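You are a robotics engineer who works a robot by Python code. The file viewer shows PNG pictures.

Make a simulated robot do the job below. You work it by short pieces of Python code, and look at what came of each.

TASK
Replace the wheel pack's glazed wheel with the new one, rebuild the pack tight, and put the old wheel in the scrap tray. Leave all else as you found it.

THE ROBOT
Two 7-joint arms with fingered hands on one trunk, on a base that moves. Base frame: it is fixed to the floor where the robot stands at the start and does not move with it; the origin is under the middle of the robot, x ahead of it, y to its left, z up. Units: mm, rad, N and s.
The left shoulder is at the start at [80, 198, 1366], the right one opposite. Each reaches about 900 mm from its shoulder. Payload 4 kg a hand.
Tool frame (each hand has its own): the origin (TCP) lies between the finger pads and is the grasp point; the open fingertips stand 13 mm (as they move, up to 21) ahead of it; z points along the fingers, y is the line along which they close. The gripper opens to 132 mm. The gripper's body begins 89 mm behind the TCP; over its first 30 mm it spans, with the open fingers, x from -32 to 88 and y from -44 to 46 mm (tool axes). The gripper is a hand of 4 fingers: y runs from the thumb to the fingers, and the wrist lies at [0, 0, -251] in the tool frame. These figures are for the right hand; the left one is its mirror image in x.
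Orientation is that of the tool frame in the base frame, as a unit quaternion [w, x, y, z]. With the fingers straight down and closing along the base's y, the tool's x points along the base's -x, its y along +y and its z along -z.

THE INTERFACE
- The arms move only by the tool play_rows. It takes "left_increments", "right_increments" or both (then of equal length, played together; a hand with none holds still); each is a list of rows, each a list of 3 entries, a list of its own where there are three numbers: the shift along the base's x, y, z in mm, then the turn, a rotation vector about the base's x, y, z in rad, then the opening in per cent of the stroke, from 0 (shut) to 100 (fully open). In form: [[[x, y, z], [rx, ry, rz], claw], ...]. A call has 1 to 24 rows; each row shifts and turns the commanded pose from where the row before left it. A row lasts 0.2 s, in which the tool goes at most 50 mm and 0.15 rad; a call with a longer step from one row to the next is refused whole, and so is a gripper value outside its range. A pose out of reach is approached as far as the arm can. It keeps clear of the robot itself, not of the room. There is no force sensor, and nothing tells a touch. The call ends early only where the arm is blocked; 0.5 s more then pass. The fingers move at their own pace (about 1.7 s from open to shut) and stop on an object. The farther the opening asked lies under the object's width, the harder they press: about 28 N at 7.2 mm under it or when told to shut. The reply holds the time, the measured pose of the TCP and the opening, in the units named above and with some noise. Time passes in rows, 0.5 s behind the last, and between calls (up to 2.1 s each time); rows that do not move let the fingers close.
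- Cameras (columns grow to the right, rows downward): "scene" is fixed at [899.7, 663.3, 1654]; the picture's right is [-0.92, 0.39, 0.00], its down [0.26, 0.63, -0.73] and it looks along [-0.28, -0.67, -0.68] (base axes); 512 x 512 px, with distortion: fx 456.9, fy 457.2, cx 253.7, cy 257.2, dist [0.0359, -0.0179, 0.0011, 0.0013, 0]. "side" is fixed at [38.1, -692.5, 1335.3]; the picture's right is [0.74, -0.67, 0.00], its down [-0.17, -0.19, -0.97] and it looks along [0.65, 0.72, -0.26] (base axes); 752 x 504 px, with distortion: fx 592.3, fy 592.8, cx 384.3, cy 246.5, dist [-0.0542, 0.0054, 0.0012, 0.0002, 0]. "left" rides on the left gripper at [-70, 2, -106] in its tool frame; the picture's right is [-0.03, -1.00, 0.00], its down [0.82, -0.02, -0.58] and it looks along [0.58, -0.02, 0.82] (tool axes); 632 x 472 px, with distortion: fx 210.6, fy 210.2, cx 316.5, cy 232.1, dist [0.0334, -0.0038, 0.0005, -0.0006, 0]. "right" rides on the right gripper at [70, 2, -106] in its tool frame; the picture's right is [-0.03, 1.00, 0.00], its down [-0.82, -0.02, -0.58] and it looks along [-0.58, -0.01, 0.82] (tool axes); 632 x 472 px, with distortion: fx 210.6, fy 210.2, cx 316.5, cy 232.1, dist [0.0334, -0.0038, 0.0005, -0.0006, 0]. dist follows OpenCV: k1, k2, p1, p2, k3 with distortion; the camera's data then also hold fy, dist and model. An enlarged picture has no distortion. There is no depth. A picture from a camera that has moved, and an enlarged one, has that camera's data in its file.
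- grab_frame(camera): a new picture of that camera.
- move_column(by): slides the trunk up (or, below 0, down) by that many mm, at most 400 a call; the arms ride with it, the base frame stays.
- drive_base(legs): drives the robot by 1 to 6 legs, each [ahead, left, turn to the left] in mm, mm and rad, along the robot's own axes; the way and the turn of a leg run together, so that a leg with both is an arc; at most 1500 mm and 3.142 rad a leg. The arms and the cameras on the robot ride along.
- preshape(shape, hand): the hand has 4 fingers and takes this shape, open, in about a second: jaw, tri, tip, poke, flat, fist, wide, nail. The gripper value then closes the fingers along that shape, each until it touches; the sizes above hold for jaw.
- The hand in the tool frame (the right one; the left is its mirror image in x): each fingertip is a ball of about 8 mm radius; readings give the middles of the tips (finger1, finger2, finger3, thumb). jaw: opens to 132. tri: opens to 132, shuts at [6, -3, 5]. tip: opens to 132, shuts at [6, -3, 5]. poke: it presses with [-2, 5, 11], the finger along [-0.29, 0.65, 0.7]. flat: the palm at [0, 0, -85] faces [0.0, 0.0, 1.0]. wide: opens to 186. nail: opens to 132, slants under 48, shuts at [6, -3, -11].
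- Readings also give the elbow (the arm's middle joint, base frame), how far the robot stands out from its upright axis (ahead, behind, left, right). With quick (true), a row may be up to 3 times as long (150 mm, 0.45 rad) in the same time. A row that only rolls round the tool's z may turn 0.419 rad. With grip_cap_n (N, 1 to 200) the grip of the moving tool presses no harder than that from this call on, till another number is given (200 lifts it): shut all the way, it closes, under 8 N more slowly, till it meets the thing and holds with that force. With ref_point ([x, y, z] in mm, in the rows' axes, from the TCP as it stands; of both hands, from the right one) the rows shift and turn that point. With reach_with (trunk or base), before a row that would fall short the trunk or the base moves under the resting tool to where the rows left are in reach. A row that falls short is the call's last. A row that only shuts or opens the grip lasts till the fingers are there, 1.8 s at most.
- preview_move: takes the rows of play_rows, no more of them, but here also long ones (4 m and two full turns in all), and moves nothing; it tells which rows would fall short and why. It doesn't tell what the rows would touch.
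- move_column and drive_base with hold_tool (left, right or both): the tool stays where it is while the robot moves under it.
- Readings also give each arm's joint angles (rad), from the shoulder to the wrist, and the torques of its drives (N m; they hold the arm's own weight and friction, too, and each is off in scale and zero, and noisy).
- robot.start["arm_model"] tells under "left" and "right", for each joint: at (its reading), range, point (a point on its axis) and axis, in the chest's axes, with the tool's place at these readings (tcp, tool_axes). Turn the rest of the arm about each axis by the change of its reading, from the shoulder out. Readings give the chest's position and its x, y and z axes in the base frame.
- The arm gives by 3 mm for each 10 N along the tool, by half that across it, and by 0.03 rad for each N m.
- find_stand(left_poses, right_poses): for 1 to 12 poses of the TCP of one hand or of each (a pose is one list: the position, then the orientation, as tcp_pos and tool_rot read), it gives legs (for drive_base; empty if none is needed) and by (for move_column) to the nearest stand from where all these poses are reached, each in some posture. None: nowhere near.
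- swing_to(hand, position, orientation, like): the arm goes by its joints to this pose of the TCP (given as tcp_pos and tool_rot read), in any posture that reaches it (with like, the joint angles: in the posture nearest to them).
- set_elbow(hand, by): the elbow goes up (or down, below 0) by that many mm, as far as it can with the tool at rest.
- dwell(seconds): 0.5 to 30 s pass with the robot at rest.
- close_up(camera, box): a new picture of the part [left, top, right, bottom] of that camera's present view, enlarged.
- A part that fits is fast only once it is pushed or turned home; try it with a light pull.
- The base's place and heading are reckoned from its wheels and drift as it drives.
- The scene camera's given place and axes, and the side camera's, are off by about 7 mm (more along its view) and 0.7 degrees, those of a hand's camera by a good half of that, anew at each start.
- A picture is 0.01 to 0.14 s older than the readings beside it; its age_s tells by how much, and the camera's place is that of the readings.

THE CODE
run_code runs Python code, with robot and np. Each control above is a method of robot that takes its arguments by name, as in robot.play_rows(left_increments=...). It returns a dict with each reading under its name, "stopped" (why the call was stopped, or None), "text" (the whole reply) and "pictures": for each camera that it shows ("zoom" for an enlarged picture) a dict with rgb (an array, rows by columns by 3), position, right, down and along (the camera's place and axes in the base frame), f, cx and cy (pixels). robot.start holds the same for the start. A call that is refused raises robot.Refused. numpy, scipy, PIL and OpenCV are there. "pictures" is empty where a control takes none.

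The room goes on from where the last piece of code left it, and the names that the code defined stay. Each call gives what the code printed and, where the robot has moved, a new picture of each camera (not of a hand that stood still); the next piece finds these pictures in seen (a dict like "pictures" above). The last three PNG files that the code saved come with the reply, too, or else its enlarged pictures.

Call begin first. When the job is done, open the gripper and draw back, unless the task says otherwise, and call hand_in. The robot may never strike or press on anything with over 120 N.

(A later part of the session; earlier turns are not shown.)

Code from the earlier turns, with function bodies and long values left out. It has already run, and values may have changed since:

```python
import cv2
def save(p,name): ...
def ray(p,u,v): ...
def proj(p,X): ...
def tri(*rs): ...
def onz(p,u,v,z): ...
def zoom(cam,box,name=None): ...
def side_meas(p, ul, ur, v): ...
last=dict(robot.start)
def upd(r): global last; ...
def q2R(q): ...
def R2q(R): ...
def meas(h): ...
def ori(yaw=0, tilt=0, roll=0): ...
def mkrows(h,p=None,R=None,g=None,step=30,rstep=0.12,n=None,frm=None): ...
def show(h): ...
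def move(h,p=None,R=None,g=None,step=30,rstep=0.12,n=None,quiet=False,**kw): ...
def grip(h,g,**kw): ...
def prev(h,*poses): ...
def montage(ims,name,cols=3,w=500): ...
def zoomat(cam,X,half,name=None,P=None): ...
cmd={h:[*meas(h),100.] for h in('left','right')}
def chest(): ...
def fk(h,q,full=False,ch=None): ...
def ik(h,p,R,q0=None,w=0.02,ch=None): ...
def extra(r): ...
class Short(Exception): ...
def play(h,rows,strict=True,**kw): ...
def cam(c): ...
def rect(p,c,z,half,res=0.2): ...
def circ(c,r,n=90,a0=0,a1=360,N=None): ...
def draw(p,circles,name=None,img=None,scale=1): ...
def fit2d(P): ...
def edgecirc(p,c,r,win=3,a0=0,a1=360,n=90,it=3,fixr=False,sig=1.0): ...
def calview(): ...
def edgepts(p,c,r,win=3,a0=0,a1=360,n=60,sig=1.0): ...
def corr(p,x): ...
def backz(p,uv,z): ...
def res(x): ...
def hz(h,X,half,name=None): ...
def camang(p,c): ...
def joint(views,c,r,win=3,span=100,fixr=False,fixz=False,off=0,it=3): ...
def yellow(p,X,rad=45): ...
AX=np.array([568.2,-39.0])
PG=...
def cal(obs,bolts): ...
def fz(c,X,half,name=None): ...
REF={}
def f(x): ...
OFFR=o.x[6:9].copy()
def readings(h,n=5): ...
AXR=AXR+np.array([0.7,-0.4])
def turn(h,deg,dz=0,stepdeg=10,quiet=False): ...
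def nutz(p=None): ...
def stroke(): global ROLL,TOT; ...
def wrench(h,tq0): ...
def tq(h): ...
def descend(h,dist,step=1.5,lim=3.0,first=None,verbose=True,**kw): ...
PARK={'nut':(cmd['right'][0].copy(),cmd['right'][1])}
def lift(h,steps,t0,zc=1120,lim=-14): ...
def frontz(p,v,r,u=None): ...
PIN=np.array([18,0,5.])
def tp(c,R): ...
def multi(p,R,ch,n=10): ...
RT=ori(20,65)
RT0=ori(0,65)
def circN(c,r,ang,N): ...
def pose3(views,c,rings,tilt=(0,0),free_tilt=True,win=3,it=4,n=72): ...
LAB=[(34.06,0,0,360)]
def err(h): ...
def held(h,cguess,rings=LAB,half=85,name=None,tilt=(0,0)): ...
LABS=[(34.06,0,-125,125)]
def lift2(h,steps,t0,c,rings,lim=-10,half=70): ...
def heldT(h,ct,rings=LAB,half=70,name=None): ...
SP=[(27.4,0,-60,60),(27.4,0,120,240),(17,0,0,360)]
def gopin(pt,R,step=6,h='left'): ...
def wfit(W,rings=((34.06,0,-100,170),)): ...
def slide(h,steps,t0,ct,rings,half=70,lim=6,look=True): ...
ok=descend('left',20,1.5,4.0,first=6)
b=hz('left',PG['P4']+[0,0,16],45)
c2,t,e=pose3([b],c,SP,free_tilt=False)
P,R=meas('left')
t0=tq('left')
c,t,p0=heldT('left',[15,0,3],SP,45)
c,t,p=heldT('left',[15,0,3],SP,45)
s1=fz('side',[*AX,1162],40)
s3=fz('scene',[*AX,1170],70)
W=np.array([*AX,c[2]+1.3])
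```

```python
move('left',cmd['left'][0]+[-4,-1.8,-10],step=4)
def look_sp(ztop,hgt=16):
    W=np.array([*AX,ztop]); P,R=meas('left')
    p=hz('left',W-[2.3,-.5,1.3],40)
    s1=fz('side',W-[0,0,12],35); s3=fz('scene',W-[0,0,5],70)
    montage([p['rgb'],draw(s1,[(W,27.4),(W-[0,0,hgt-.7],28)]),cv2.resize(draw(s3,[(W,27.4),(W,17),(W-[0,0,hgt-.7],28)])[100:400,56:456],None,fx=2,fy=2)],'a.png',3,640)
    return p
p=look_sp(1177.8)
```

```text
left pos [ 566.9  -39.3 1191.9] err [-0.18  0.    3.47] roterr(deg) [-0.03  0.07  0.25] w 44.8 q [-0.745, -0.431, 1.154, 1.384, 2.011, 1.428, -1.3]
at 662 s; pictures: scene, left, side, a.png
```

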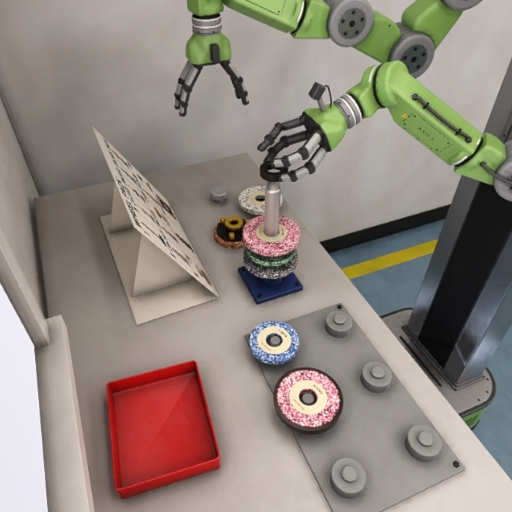

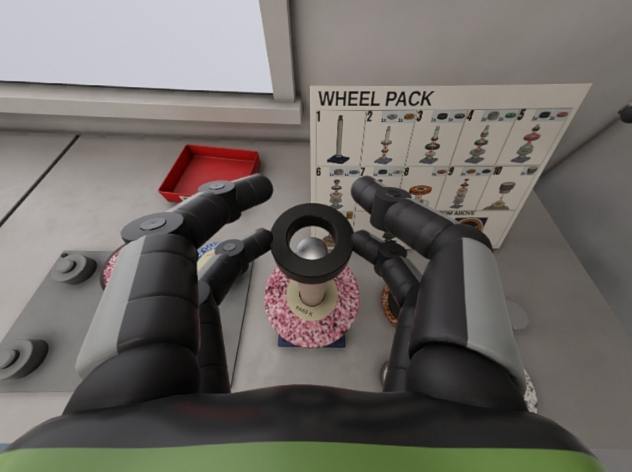

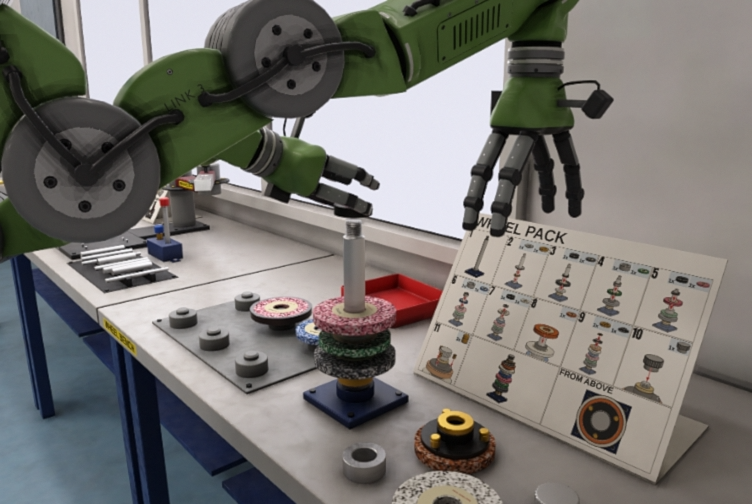

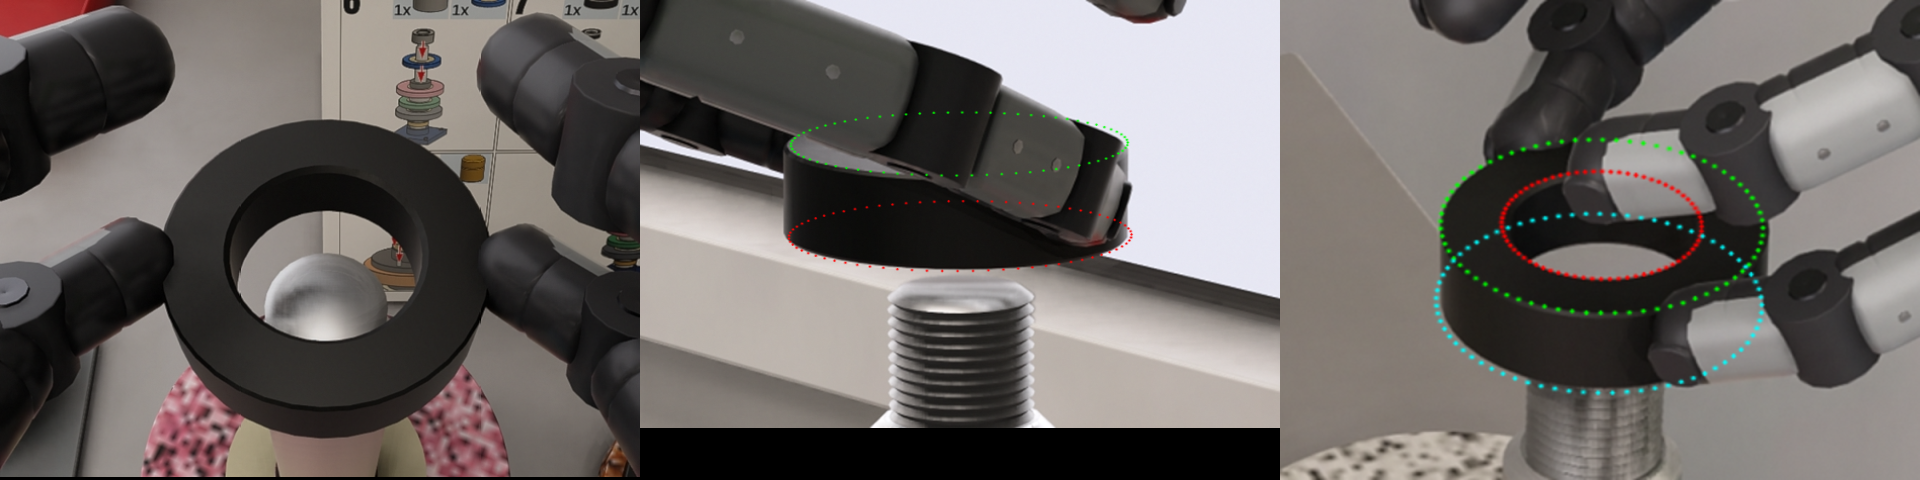

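```python
move('left',cmd['left'][0]+[0.6,0,-5],step=3); t0=tq('left')
ok,_,_=slide('left',(8,8,6,2,2,2,2,3,6,10),t0,None,None,lim=4,look=False)
s0=fz('side',[*AX,1120],45)
if ok: ok,_,_=slide('left',(15,20,20,20),t0,None,None,lim=4,look=False)
s1=fz('side',[*AX,1035],45)
montage([s0['rgb'],s1['rgb']],'a.png',2,700)
```

```text
left pos [ 568.4  -39.6 1184.9] err [ 0.72 -0.3   1.47] roterr(deg) [-0.03  0.07  0.25] w 44.8 q [-0.744, -0.429, 1.141, 1.381, 2.014, 1.412, -1.286]
z 1175.4 err [ 0.12 -1.6   2.27] F [ 0.3 -0.2  0.3] 44.8
z 1167.4 err [0.82 0.4  3.67] F [ 1.  -0.5  0.1] 44.8
z 1161.4 err [ 0.52 -0.4   1.57] F [ 0.4 -0.6  0.2] 44.8
z 1159.4 err [-0.08  0.2   2.27] F [ 0.5 -0.4  0.3] 44.8
z 1157.4 err [-0.38 -0.4   1.47] F [ 0.4 -0.3  0. ] 44.8
z 1155.4 err [-0.48  0.6   2.47] F [ 1.2 -0.3 -0.2] 44.8
z 1153.4 err [-0.28 -0.5   2.57] F [ 0.6 -0.2  0.5] 44.8
z 1150.4 err [-0.48 -1.2   2.57] F [ 1.2 -1.3  0.5] 44.8
z 1144.4 err [ 0.42 -0.2   1.87] F [ 1.9 -0.6 -0. ] 44.8
z 1134.4 err [ 1.02 -0.8   3.27] F [ 1.5 -1.1 -0.2] 44.8
z 1119.4 err [ 0.42 -1.2   1.77] F [ 4.6 -0.9 -1. ] 44.5
z 1099.4 err [-0.48  0.1   1.97] F [-0.2 -1.3  0. ] 44.5
z 1079.4 err [ 0.82 -0.8   1.07] F [ 0.6 -1.  -0.1] 44.5
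z 1059.4 err [-0.28  0.4   1.57] F [ 2.  -1.4 -0.3] 44.5
at 675 s; pictures: scene, left, side, a.png
```

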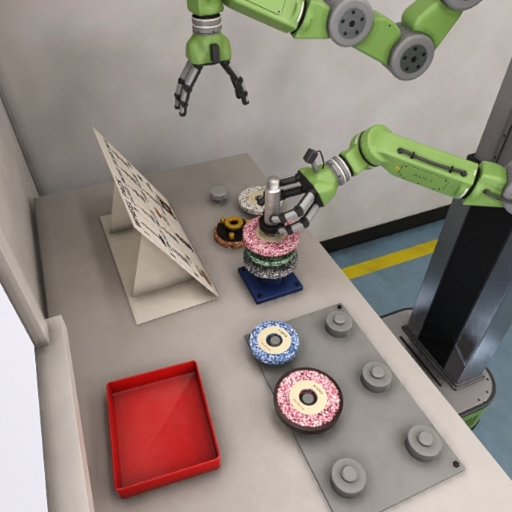

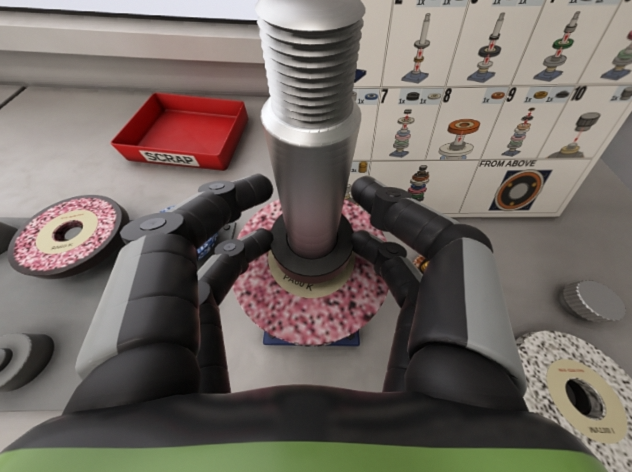

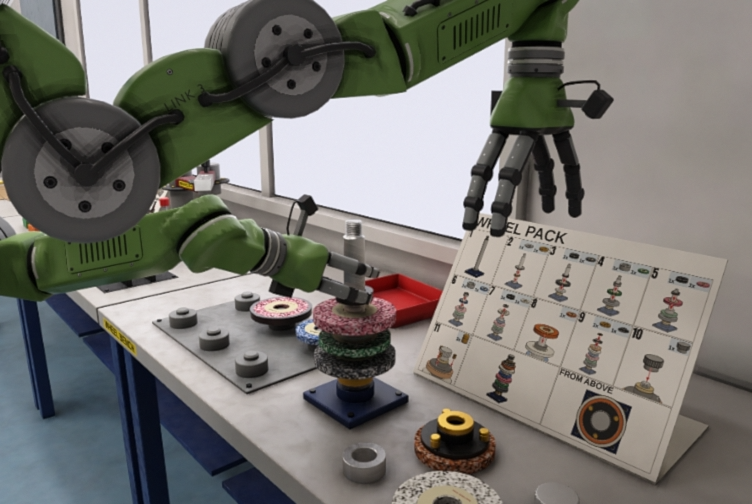

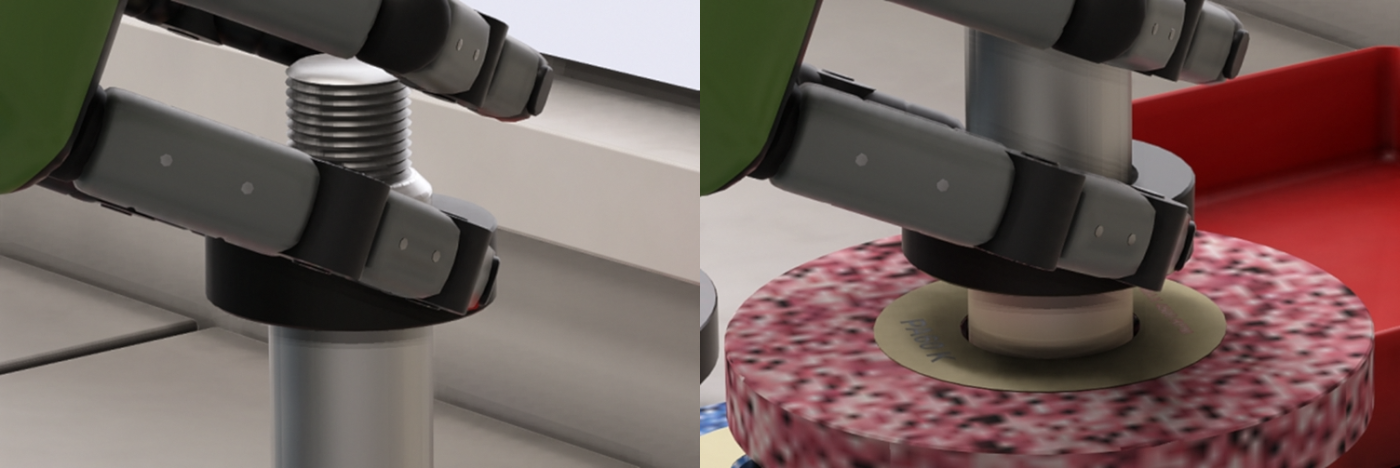

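```python
ok=descend('left',22,1.5,2.8,first=10); print(ok)
if ok:
    move('left',cmd['left'][0]+[0,0,0.8],quiet=True)
    grip('left',58)
    move('left',tp([568,-37.5,1182],RT0),RT0,step=15)
    s1=fz('side',[*AX,1030],45); print(frontz(s1,0,28))
    move('left',tp([570,150,1182],RT0),RT0,step=25)
    upd(robot.preshape(shape='wide',hand='left')); grip('left',62)
    move('left',tp([640,175,1080],RT),RT,step=25,rstep=0.08); move('left',tp([645.5,152,930],RT),RT,step=20)
    b=hz('left',[645,152,904],75); c,t,e=pose3([b],[645,152,904],LAB); print(c,t,e)
    montage([draw(s1,[([*AX,1032],27.4),([*AX,1016.8],28)]),b['rgb']],'a.png',2,700)
```

```text
z 1047.9 err [ 0.22 -0.1   1.77] F [-0.3 -1.  -0.4]
z 1046.4 err [-1.28  0.9   1.37] F [ 0.   0.9 -0.7]
z 1044.9 err [-0.48  0.4   1.97] F [-0.7 -0.3  0.1]
z 1043.4 err [ 0.02 -0.7   3.37] F [-0.1  1.  -0.4]
z 1041.9 err [-0.98 -0.9   3.17] F [1.2 1.4 1.4]
z 1040.4 err [-1.08 -0.7   4.57] F [ 1.1 -0.3  3.3]
True
left w 75.2 tips [[-18.1, 46.0, 5.2], [18.1, 46.3, 3.9], [18.1, -45.9, 5.3], [-18.2, -46.5, 5.2]]
left pos [ 573.2  -37.2 1202.9] err [2.12 0.3  2.47] roterr(deg) [-0.12 -0.09  0.19] w 75.5 q [-0.73, -0.417, 1.171, 1.382, 2.025, 1.445, -1.339]
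1085.7
left pos [ 573.1  151.2 1204.3] err [0.02 1.2  3.87] roterr(deg) [-0.16  0.07  0.04] w 75.6 q [-0.173, -0.733, 1.189, 1.714, 2.621, 1.229, -1.742]
left w 113.3 tips [[-17.6, 63.4, 5.1], [17.8, 64.0, 6.0], [18.5, -63.8, 6.0], [-17.5, -64.4, 6.0]]
left pos [ 641.3  175.8 1100.5] err [-1.59 -0.25  2.07] roterr(deg) [ 0.16 -0.35 -0.  ] w 113.4 q [-0.278, -0.375, 0.925, 1.339, 2.131, 1.131, -1.133]
left pos [647.8 153.  952.3] err [-0.59 -0.05  3.87] roterr(deg) [ 0.02 -0.12 -0.06] w 113.4 q [-0.335, -0.164, 0.56, 1.086, 1.899, 0.859, -0.592]
[643.89 151.11 904.32] [-0.22 -0.24] 0.055
at 693 s; pictures: scene, left, side, a.png
```

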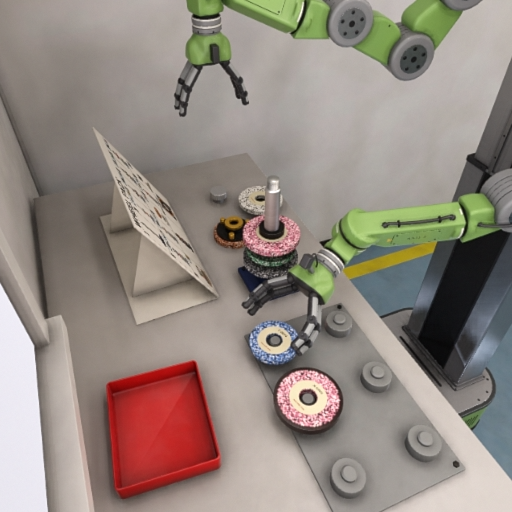

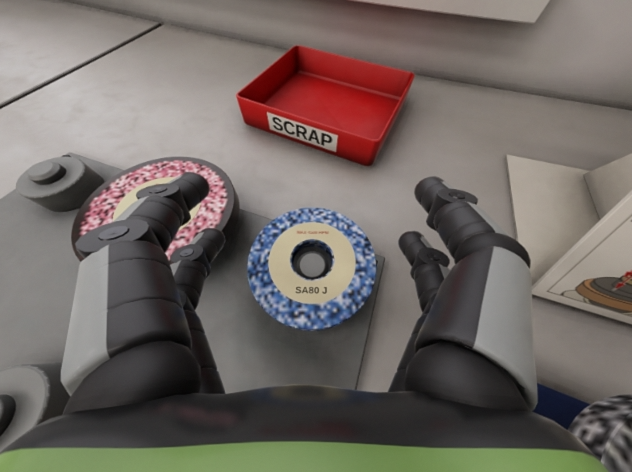

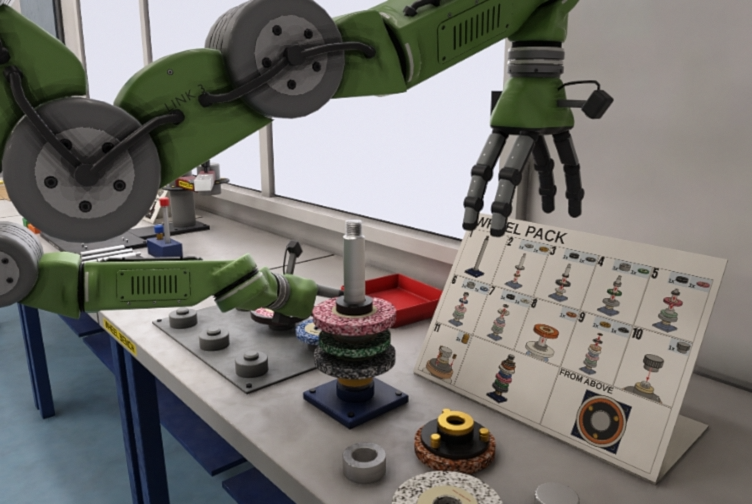

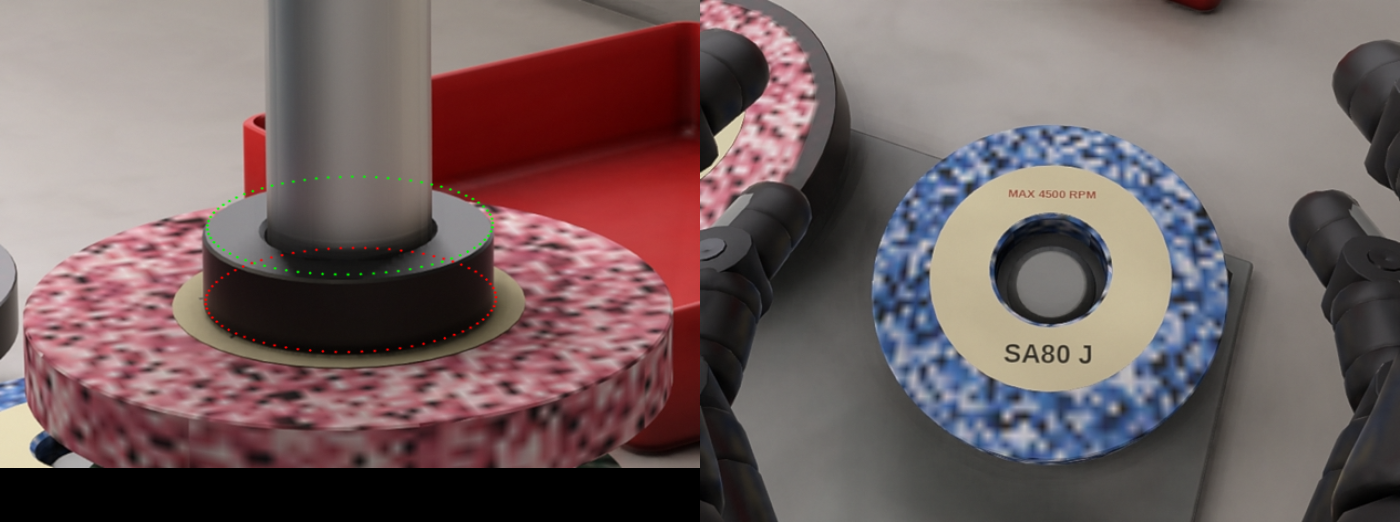

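```python
E=np.array([-0.6,-0.2,3.0])
move('left',tp([644.3,151.4,910],RT)-E,RT,step=8)
b=hz('left',[645,152,904],75); c,t,e=pose3([b],c,LAB); P,R=meas('left'); print(c,t,e,'pin',P+R.apply(PIN))
move('left',tp([644.3,151.4,897.7],RT)-E,RT,step=5); t0=tq('left')
b=hz('left',[645,152,904],75); c,t,e=pose3([b],c,LAB); P,R=meas('left'); print(c,t,e,'pin',P+R.apply(PIN))
grip('left',45,grip_cap_n=200); upd(robot.dwell(seconds=1.5)); print(last['left_fingertips'],wrench('left',t0))
move('left',cmd['left'][0]+[0,0,15],step=3); print(wrench('left',t0))
c,t,p0=heldT('left',[13.5,0.5,2],LAB,70)
move('left',cmd['left'][0]+[0,0,35],step=8)
move('left',tp([640,175,1080],RT),RT,step=18); move('left',tp([570,150,1182],RT0),RT0,step=18,rstep=0.05); move('left',tp([566,-38.5,1178],RT0),RT0,step=18)
c,t,p=heldT('left',[13.5,0.5,2],LAB,70)
W=c+[2.3,-0.5,1.3]
s1=fz('side',[*AX,1160],45); s3=fz('scene',[*AX,1170],70)
montage([p['rgb'],draw(s1,[(W,34),(W-[0,0,.5],50)]),draw(s3,[(W,34),(W-[0,0,.5],50)])],'a.png',3,640)
```

```text
left pos [646.2 152.7 928.7] err [-1.59  0.05  3.27] roterr(deg) [-0.08 -0.13 -0.12] w 113.4 q [-0.335, -0.122, 0.497, 1.042, 1.847, 0.82, -0.496]
[644.29 152.53 903.5 ] [-0.2  -0.12] 0.052 pin [643.35 151.63 910.27]
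left pos [648.  152.7 915.4] err [0.21 0.05 2.27] roterr(deg) [ 0.02 -0.12 -0.06] w 113.4 q [-0.333, -0.091, 0.457, 1.011, 1.812, 0.798, -0.436]
[644.26 151.69 904.67] [-0.25 -0.13] 0.086 pin [645.15 151.66 896.97]
left w 87.8 tips [[-17.9, 49.7, 5.2], [16.9, 56.3, 4.3], [18.2, -55.9, 4.2], [-18.2, -50.2, 5.4]]
[[-17.9, 49.7, 5.2], [18.0, 55.7, 4.6], [17.6, -55.9, 4.8], [-18.2, -50.2, 5.4]] [-0.54 -0.26 -0.78]
left pos [648.4 153.2 931.2] err [0.61 0.55 3.07] roterr(deg) [ 0.02 -0.12 -0.06] w 88.3 q [-0.333, -0.124, 0.504, 1.042, 1.852, 0.822, -0.504]
[ 0.74  0.34 -2.15]
held c [643.61 152.26 917.08] tilt [-0.36 -0.09] res 0.06 in tool [14.83  0.75  1.56]
left pos [648.1 152.5 966.1] err [ 0.31 -0.15  2.97] roterr(deg) [ 0.02 -0.12 -0.06] w 88.3 q [-0.335, -0.192, 0.606, 1.108, 1.929, 0.885, -0.651]
left pos [ 643.4  176.  1099.8] err [ 0.51 -0.05  1.37] roterr(deg) [ 0.02 -0.12 -0.06] w 88.3 q [-0.278, -0.375, 0.935, 1.323, 2.133, 1.126, -1.129]
left pos [ 573.8  148.5 1203.3] err [ 0.72 -1.5   2.87] roterr(deg) [ 0.04 -0.09  0.16] w 88.3 q [-0.185, -0.738, 1.204, 1.7, 2.606, 1.227, -1.73]
left pos [ 570.1  -38.8 1198.3] err [ 1.02 -0.3   1.87] roterr(deg) [ 0.07 -0.09  0.32] w 88.3 q [-0.742, -0.419, 1.164, 1.381, 2.009, 1.445, -1.325]
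held c [ 564.79  -37.26 1187.35] tilt [-0.04  0.18] res 0.066 in tool [12.17  1.55 -0.19]
at 708 s; pictures: scene, left, side, a.png
```

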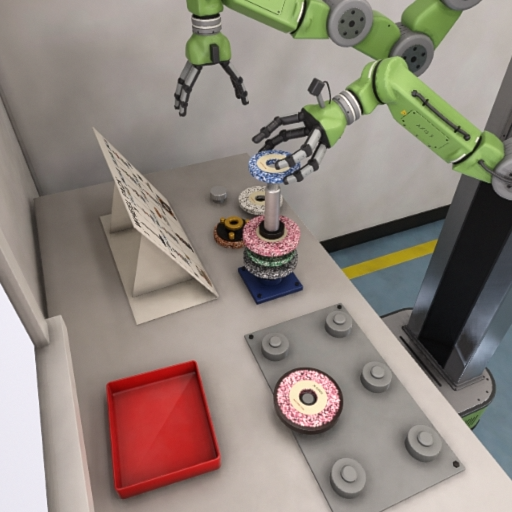

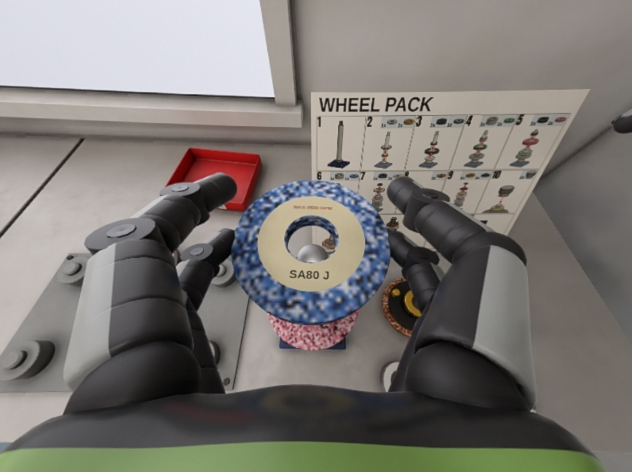

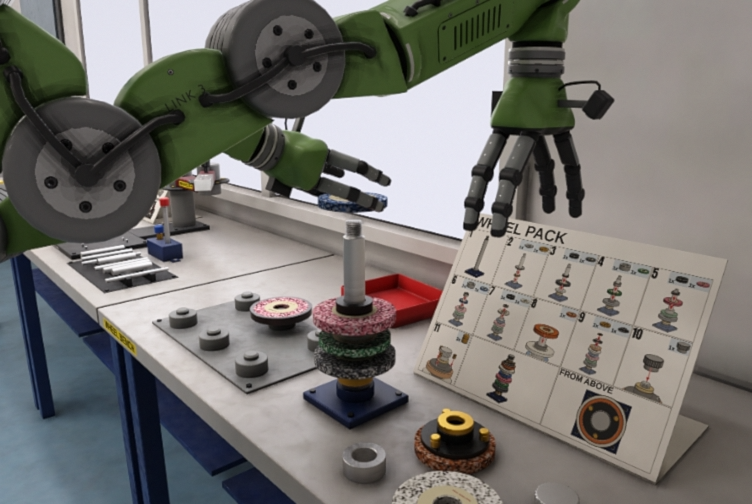

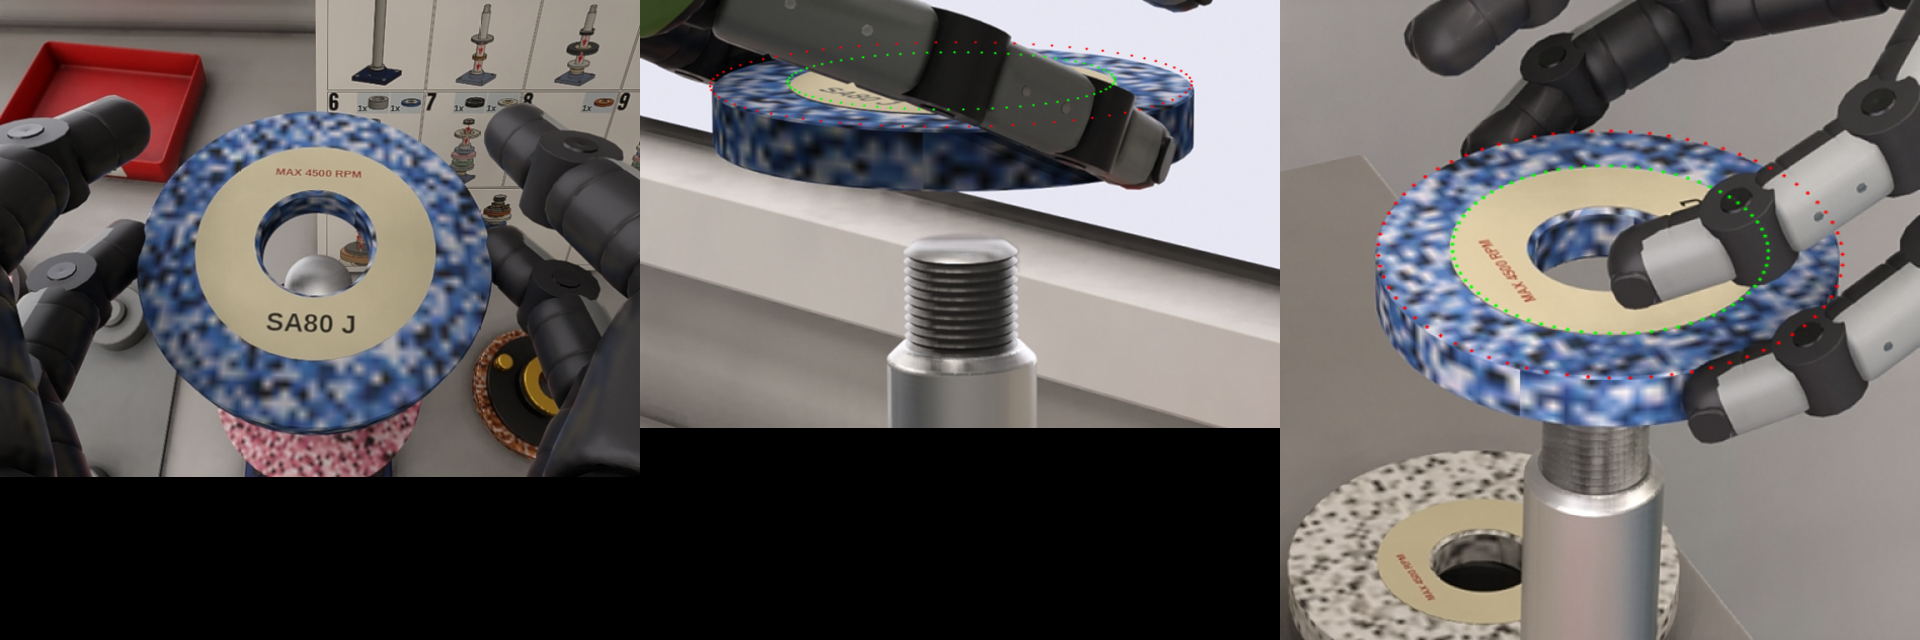

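```python
move('left',cmd['left'][0]+[0.8,-1.2,-14],step=4); t0=tq('left')
CT=[13,0.8,0.5]
ok,c,p=slide('left',(8,8,8),t0,CT,LABS,half=50,lim=4); p1=p
if ok: ok,c,p=slide('left',(3,2,2,2,3,4,8),t0,CT,LABS,lim=5)
if ok: ok,c,p=slide('left',(15,20,20,15),t0,CT,LABS,lim=5)
s1=fz('side',[*AX,1045],55)
montage([p1['rgb'],p['rgb'],s1['rgb']],'a.png',3,640)
```

```text
left pos [ 570.7  -40.  1185.2] err [ 0.82 -0.3   2.77] roterr(deg) [ 0.04 -0.19  0.16] w 88.3 q [-0.744, -0.417, 1.134, 1.374, 2.012, 1.412, -1.288]
z 1174.4 err [-0.08 -0.    1.87] F [-0.5  0.2 -0.1] 88.3
held c [ 564.66  -38.51 1163.54] tilt [-0.2   0.43] res 0.043 in tool [13.74  1.2   0.71]
z 1166.4 err [ 2.02 -1.1   3.77] F [-0.8 -0.1  0.1] 88.3
held c [ 565.67  -39.49 1156.49] tilt [-0.44  0.41] res 0.04 in tool [15.06  1.32  0.13]
z 1158.4 err [ 1.12 -0.3   2.47] F [-0.3 -0.1 -0.2] 88.3
held c [ 565.64  -39.04 1148.94] tilt [-0.29  0.46] res 0.044 in tool [13.1   0.97  0.18]
z 1155.4 err [ 1.22 -1.3   3.07] F [ 0.2 -0.  -0. ] 88.3
held c [ 564.78  -40.12 1144.46] tilt [-0.34  0.11] res 0.053 in tool [15.4   0.89  0.19]
z 1153.4 err [-0.68 -0.4   2.57] F [ 0.1 -0.3  0. ] 88.3
held c [ 564.8   -38.52 1142.13] tilt [-0.19  0.52] res 0.052 in tool [14.43  1.58  1.85]
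z 1151.4 err [ 1.22 -2.    2.47] F [ 0.  -0.3 -0. ] 88.3
held c [ 565.88  -38.83 1140.91] tilt [-0.26  0.36] res 0.051 in tool [13.98  2.89  0.75]
z 1149.4 err [0.22 0.2  2.77] F [ 1.  -0.3  0.3] 88.3
held c [ 565.63  -39.11 1139.08] tilt [-0.27 -0.75] res 0.049 in tool [13.78  0.4   1.47]
z 1146.4 err [ 0.42 -1.5   1.67] F [ 2.1 -0.3 -0.3] 88.3
held c [ 565.37  -40.39 1136.37] tilt [-0.19 -0.17] res 0.046 in tool [12.72  0.82  0.46]
z 1142.4 err [ 0.42 -0.6   1.67] F [-0.2  0.5  1.1] 88.3
held c [ 566.28  -39.13 1131.18] tilt [-0.07 -0.95] res 0.059 in tool [13.41  1.17  1.77]
z 1134.4 err [-0.18  0.6   1.17] F [-0.4  0.5  1.2] 88.3
held c [ 565.23  -38.72 1123.25] tilt [-0.2  -0.11] res 0.051 in tool [13.08  0.38  1.13]
z 1119.4 err [-0.18 -1.3   1.47] F [1.6 0.2 0.5] 88.3
held c [ 565.92  -39.24 1109.24] tilt [-0.3  -0.02] res 0.049 in tool [12.17  1.76  1.48]
z 1099.4 err [-0.08 -1.7   2.57] F [ 1.9 -0.7 -0.1] 88.3
held c [ 565.09  -39.32 1088.62] tilt [-0.34 -0.07] res 0.066 in tool [14.12  2.09  1.35]
z 1079.4 err [-0.58 -0.7   2.37] F [ 3.2 -1.2 -0.5] 88.3
held c [ 565.72  -38.94 1068.34] tilt [-0.33 -0.45] res 0.044 in tool [13.71  1.48  2.43]
z 1064.4 err [ 0.82 -0.9   1.27] F [ 1.1 -0.3 -0.6] 88.3
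held c [ 565.73  -38.39 1053.22] tilt [-0.2  0.2] res 0.051 in tool [13.41  2.2   0.78]
at 722 s; pictures: scene, left, side, a.png
```

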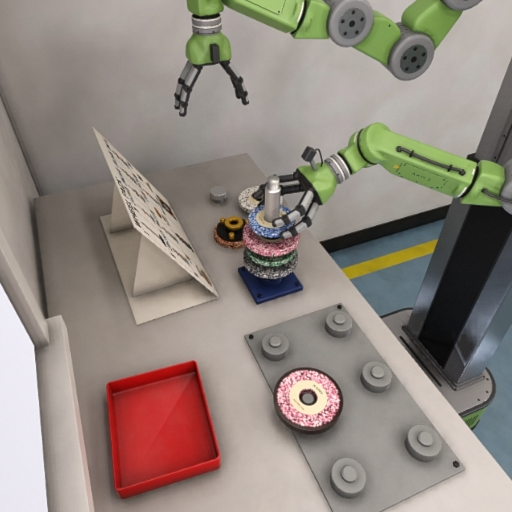

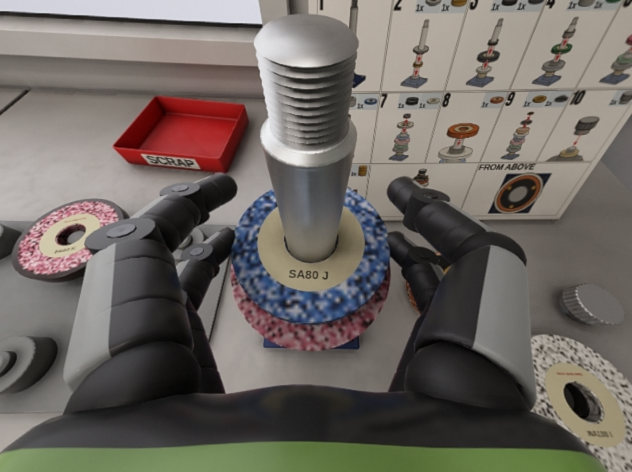

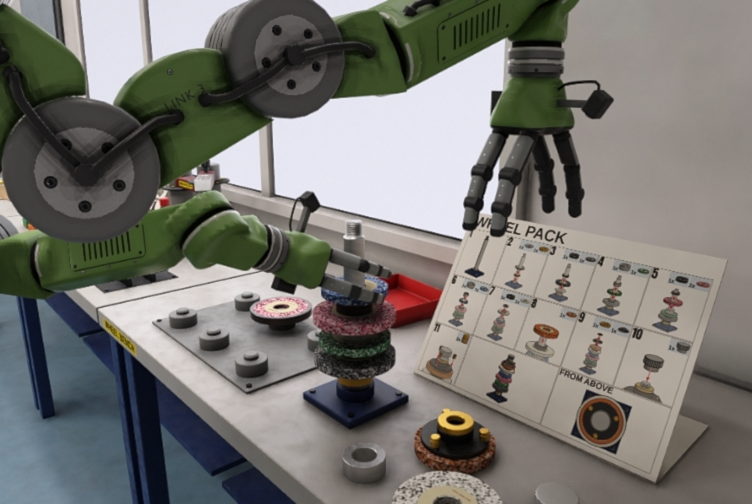

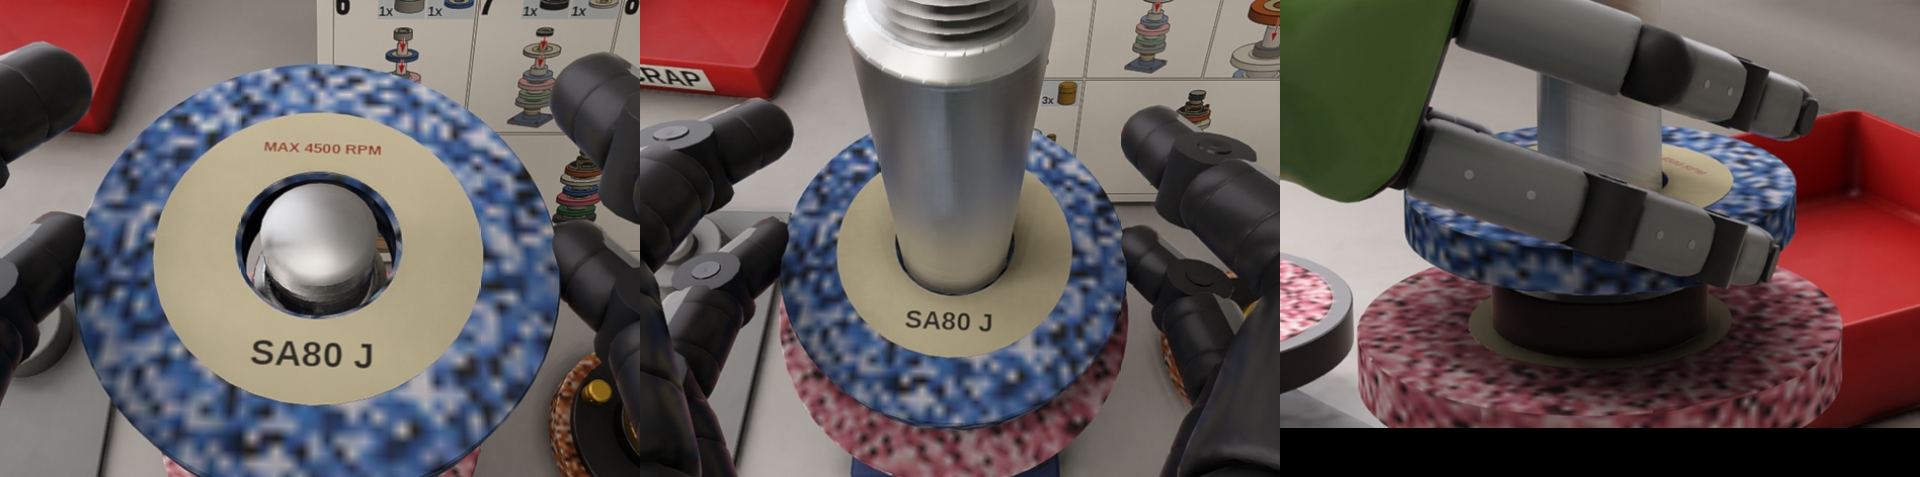

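```python
ok=descend('left',16,1.5,3.0,first=5); print(ok)
c,t,p=heldT('left',CT,LABS,70)
if ok and c[2]<1045:
    move('left',cmd['left'][0]+[0,0,0.6],quiet=True)
    grip('left',64)
    move('left',tp([568,-37.5,1182],RT0),RT0,step=15)
    s1=fz('side',[*AX,1030],60)
    move('left',tp([570,150,1182],RT0),RT0,step=25); move('left',tp([560,280,1040],RT),RT,step=25,rstep=0.08)
    move('right',[600,-310,1200],ori(0)); move('right',[570,-270,1110],g=52); move('right',[470,-195,1000]); move('right',PARK['G2'][0]+[0,0,55])
    b=hz('right',[463,-185,886],50); print(edgecirc(b,[463,-183.5,886.5],27.5,3,-90,90))
    montage([s1['rgb'],REF['side_mid']['rgb'],b['rgb']],'a.png',3,640)
```

```text
z 1057.9 err [0.72 0.1  3.07] F [-0.  -1.   0.3]
z 1056.4 err [ 1.12 -0.2   0.97] F [-0.1 -0.4  0.6]
z 1054.9 err [ 0.42 -0.9   0.67] F [ 0.4 -0.7 -0.4]
z 1053.4 err [ 0.22 -0.9   1.87] F [ 2.8 -0.1  0.5]
z 1051.9 err [-0.08 -0.8   3.17] F [0.9 1.  4.6]
True
held c [ 565.9   -39.19 1042.35] tilt [-0.38 -0.14] res 0.053 in tool [13.21  1.32  1.8 ]
left w 114.3 tips [[-17.7, 67.6, 5.2], [17.8, 56.1, 8.9], [18.2, -56.4, 8.2], [-17.6, -67.7, 4.8]]
left pos [ 570.2  -38.9 1202.2] err [-0.88 -1.4   1.77] roterr(deg) [0.17 0.   0.38] w 117.8 q [-0.738, -0.414, 1.166, 1.382, 2.014, 1.45, -1.337]
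left pos [ 572.1  149.  1202.8] err [-0.98 -1.    2.37] roterr(deg) [-0.03  0.07  0.25] w 117.8 q [-0.185, -0.74, 1.187, 1.707, 2.609, 1.211, -1.721]
left pos [ 561.5  280.  1058.2] err [-1.39 -1.05 -0.23] roterr(deg) [-0.27 -0.17 -0.24] w 117.8 q [0.024, -0.684, 0.855, 1.595, 2.47, 0.817, -1.279]
right pos [ 598.7 -309.8 1199.4] err [-1.3  0.2 -0.6] roterr(deg) [ 0.    0.   -0.69] w 131.3 q [0.215, 0.487, 1.251, 0.298, 1.941, 2.759, 0.164]
right pos [ 568.5 -270.4 1109. ] err [-1.5 -0.4 -1. ] roterr(deg) [ 0.   -0.23 -0.34] w 79.0 q [0.148, 0.147, 1.302, 0.524, 2.091, 2.585, 0.377]
right pos [ 468.6 -194.9 1000.2] err [-1.4  0.1  0.2] roterr(deg) [ 0.   -0.11 -0.34] w 68.2 q [-0.007, -0.412, 1.278, 1.014, 2.234, 2.398, 0.675]
right pos [ 461.1 -185.8  938.1] err [-3.9 -0.8  1.1] roterr(deg) [ 0.   -0.11 -0.34] w 68.2 q [-0.03, -0.374, 1.066, 1.07, 2.367, 2.197, 0.833]
(array([ 462.4 , -183.41,  886.5 ]), np.float64(27.612222661146156), 0.06786418464498745)
at 743 s; pictures: scene, right, left, side, a.png
```

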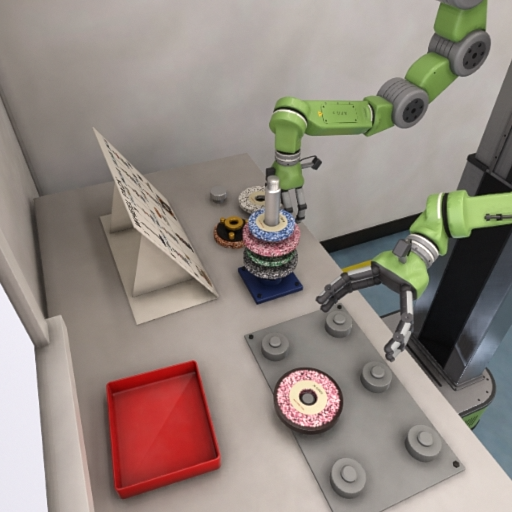

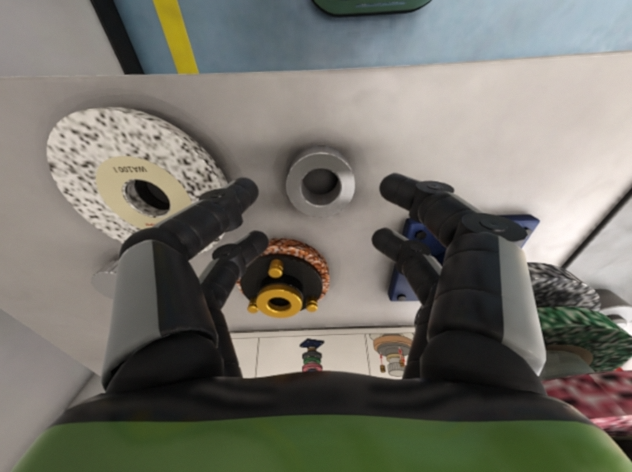

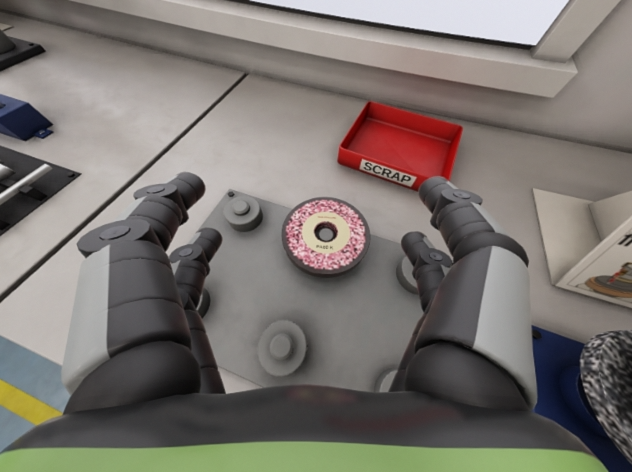

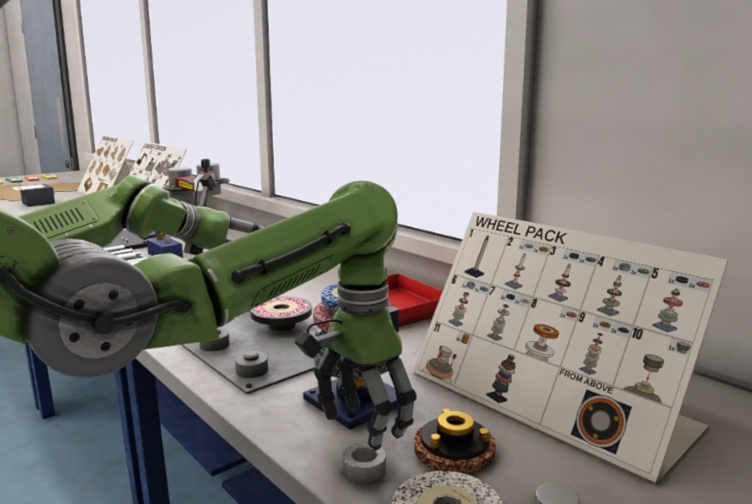

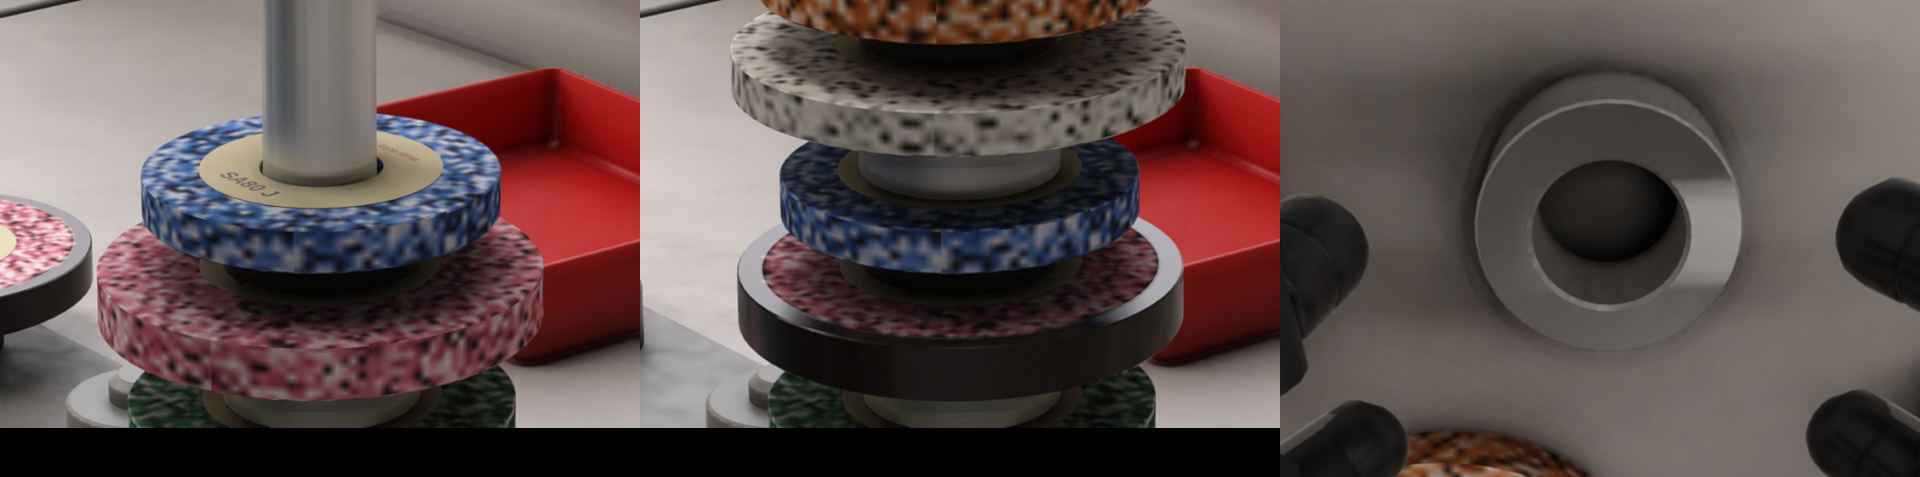

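```python
move('right',[465.8,-183,900],step=12); move('right',[465.8,-183,885],step=6); t0=tq('right')
grip('right',15,grip_cap_n=8); grip('right',15,grip_cap_n=24)
move('right',cmd['right'][0]+[0,0,20],step=5); print(wrench('right',t0))
move('right',[470,-190,1000],step=25); move('right',[560,-220,1100],step=25); move('right',[585,-200,1194],step=25); move('right',[*AXR,1194],step=20); move('right',[*AXR,1186],step=5)
def look_top(h,W,circles,half=35):
    p=hz(h,np.array(W)+OFFR,45)
    s1=fz('side',np.array(W)-[0,0,14],half); s3=fz('scene',np.array(W)-[0,0,5],70)
    montage([p['rgb'],draw(s1,circles),cv2.resize(draw(s3,circles)[100:400,56:456],None,fx=2,fy=2)],'a.png',3,640); return p
z=meas('right')[0][2]
p=look_top('right',[*AX,z],[([*AX,z],27.4),([*AX,z-23.3],28)])
```

```text
right pos [ 463.  -183.   902.2] err [-2.8 -0.   2.2] roterr(deg) [ 0.   -0.11 -0.34] w 68.2 q [-0.037, -0.325, 0.951, 1.058, 2.44, 2.073, 0.913]
right pos [ 461.9 -183.6  885.8] err [-3.9 -0.6  0.8] roterr(deg) [ 0.    0.   -0.34] w 68.2 q [-0.037, -0.304, 0.906, 1.045, 2.471, 2.019, 0.942]
right w 40.5 tips [[18.5, 27.9, 3.9], [-18.1, 28.5, 5.2], [-18.0, -27.7, 5.3], [18.9, -27.0, 5.1]]
right w 39.9 tips [[17.2, 27.0, 3.7], [-18.1, 28.5, 5.2], [-17.5, -27.6, 3.6], [18.7, -25.6, 4.0]]
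right pos [ 464.5 -181.5  906. ] err [-1.3  1.5  1. ] roterr(deg) [ 0.11 -0.11 -0.23] w 39.9 q [-0.04, -0.325, 0.958, 1.063, 2.431, 2.091, 0.906]
[-0.51 -0.31 -2.91]
right pos [ 467.6 -190.5 1002.4] err [-2.4 -0.5  2.4] roterr(deg) [ 0.11 -0.11 -0.34] w 39.9 q [-0.021, -0.405, 1.257, 1.04, 2.217, 2.423, 0.672]
right pos [ 556.9 -219.5 1101. ] err [-3.1  0.5  1. ] roterr(deg) [ 0.11 -0.11 -0.34] w 39.9 q [0.047, 0.051, 1.318, 0.606, 2.084, 2.594, 0.471]
right pos [ 582.1 -199.4 1195.6] err [-2.9  0.6  1.6] roterr(deg) [ 0.11 -0.11 -0.34] w 39.9 q [0.003, 0.321, 1.45, 0.267, 1.934, 2.768, 0.365]
right pos [ 566.8  -38.1 1195.2] err [-1.7  0.5  1.2] roterr(deg) [ 0.   -0.11 -0.34] w 39.9 q [-0.318, 0.379, 1.361, 0.316, 1.876, 2.827, 0.632]
right pos [ 566.1  -37.6 1187.3] err [-2.4  1.   1.3] roterr(deg) [ 0.   -0.11 -0.34] w 39.9 q [-0.318, 0.354, 1.354, 0.332, 1.93, 2.77, 0.684]
at 758 s; pictures: scene, right, side, a.png
```

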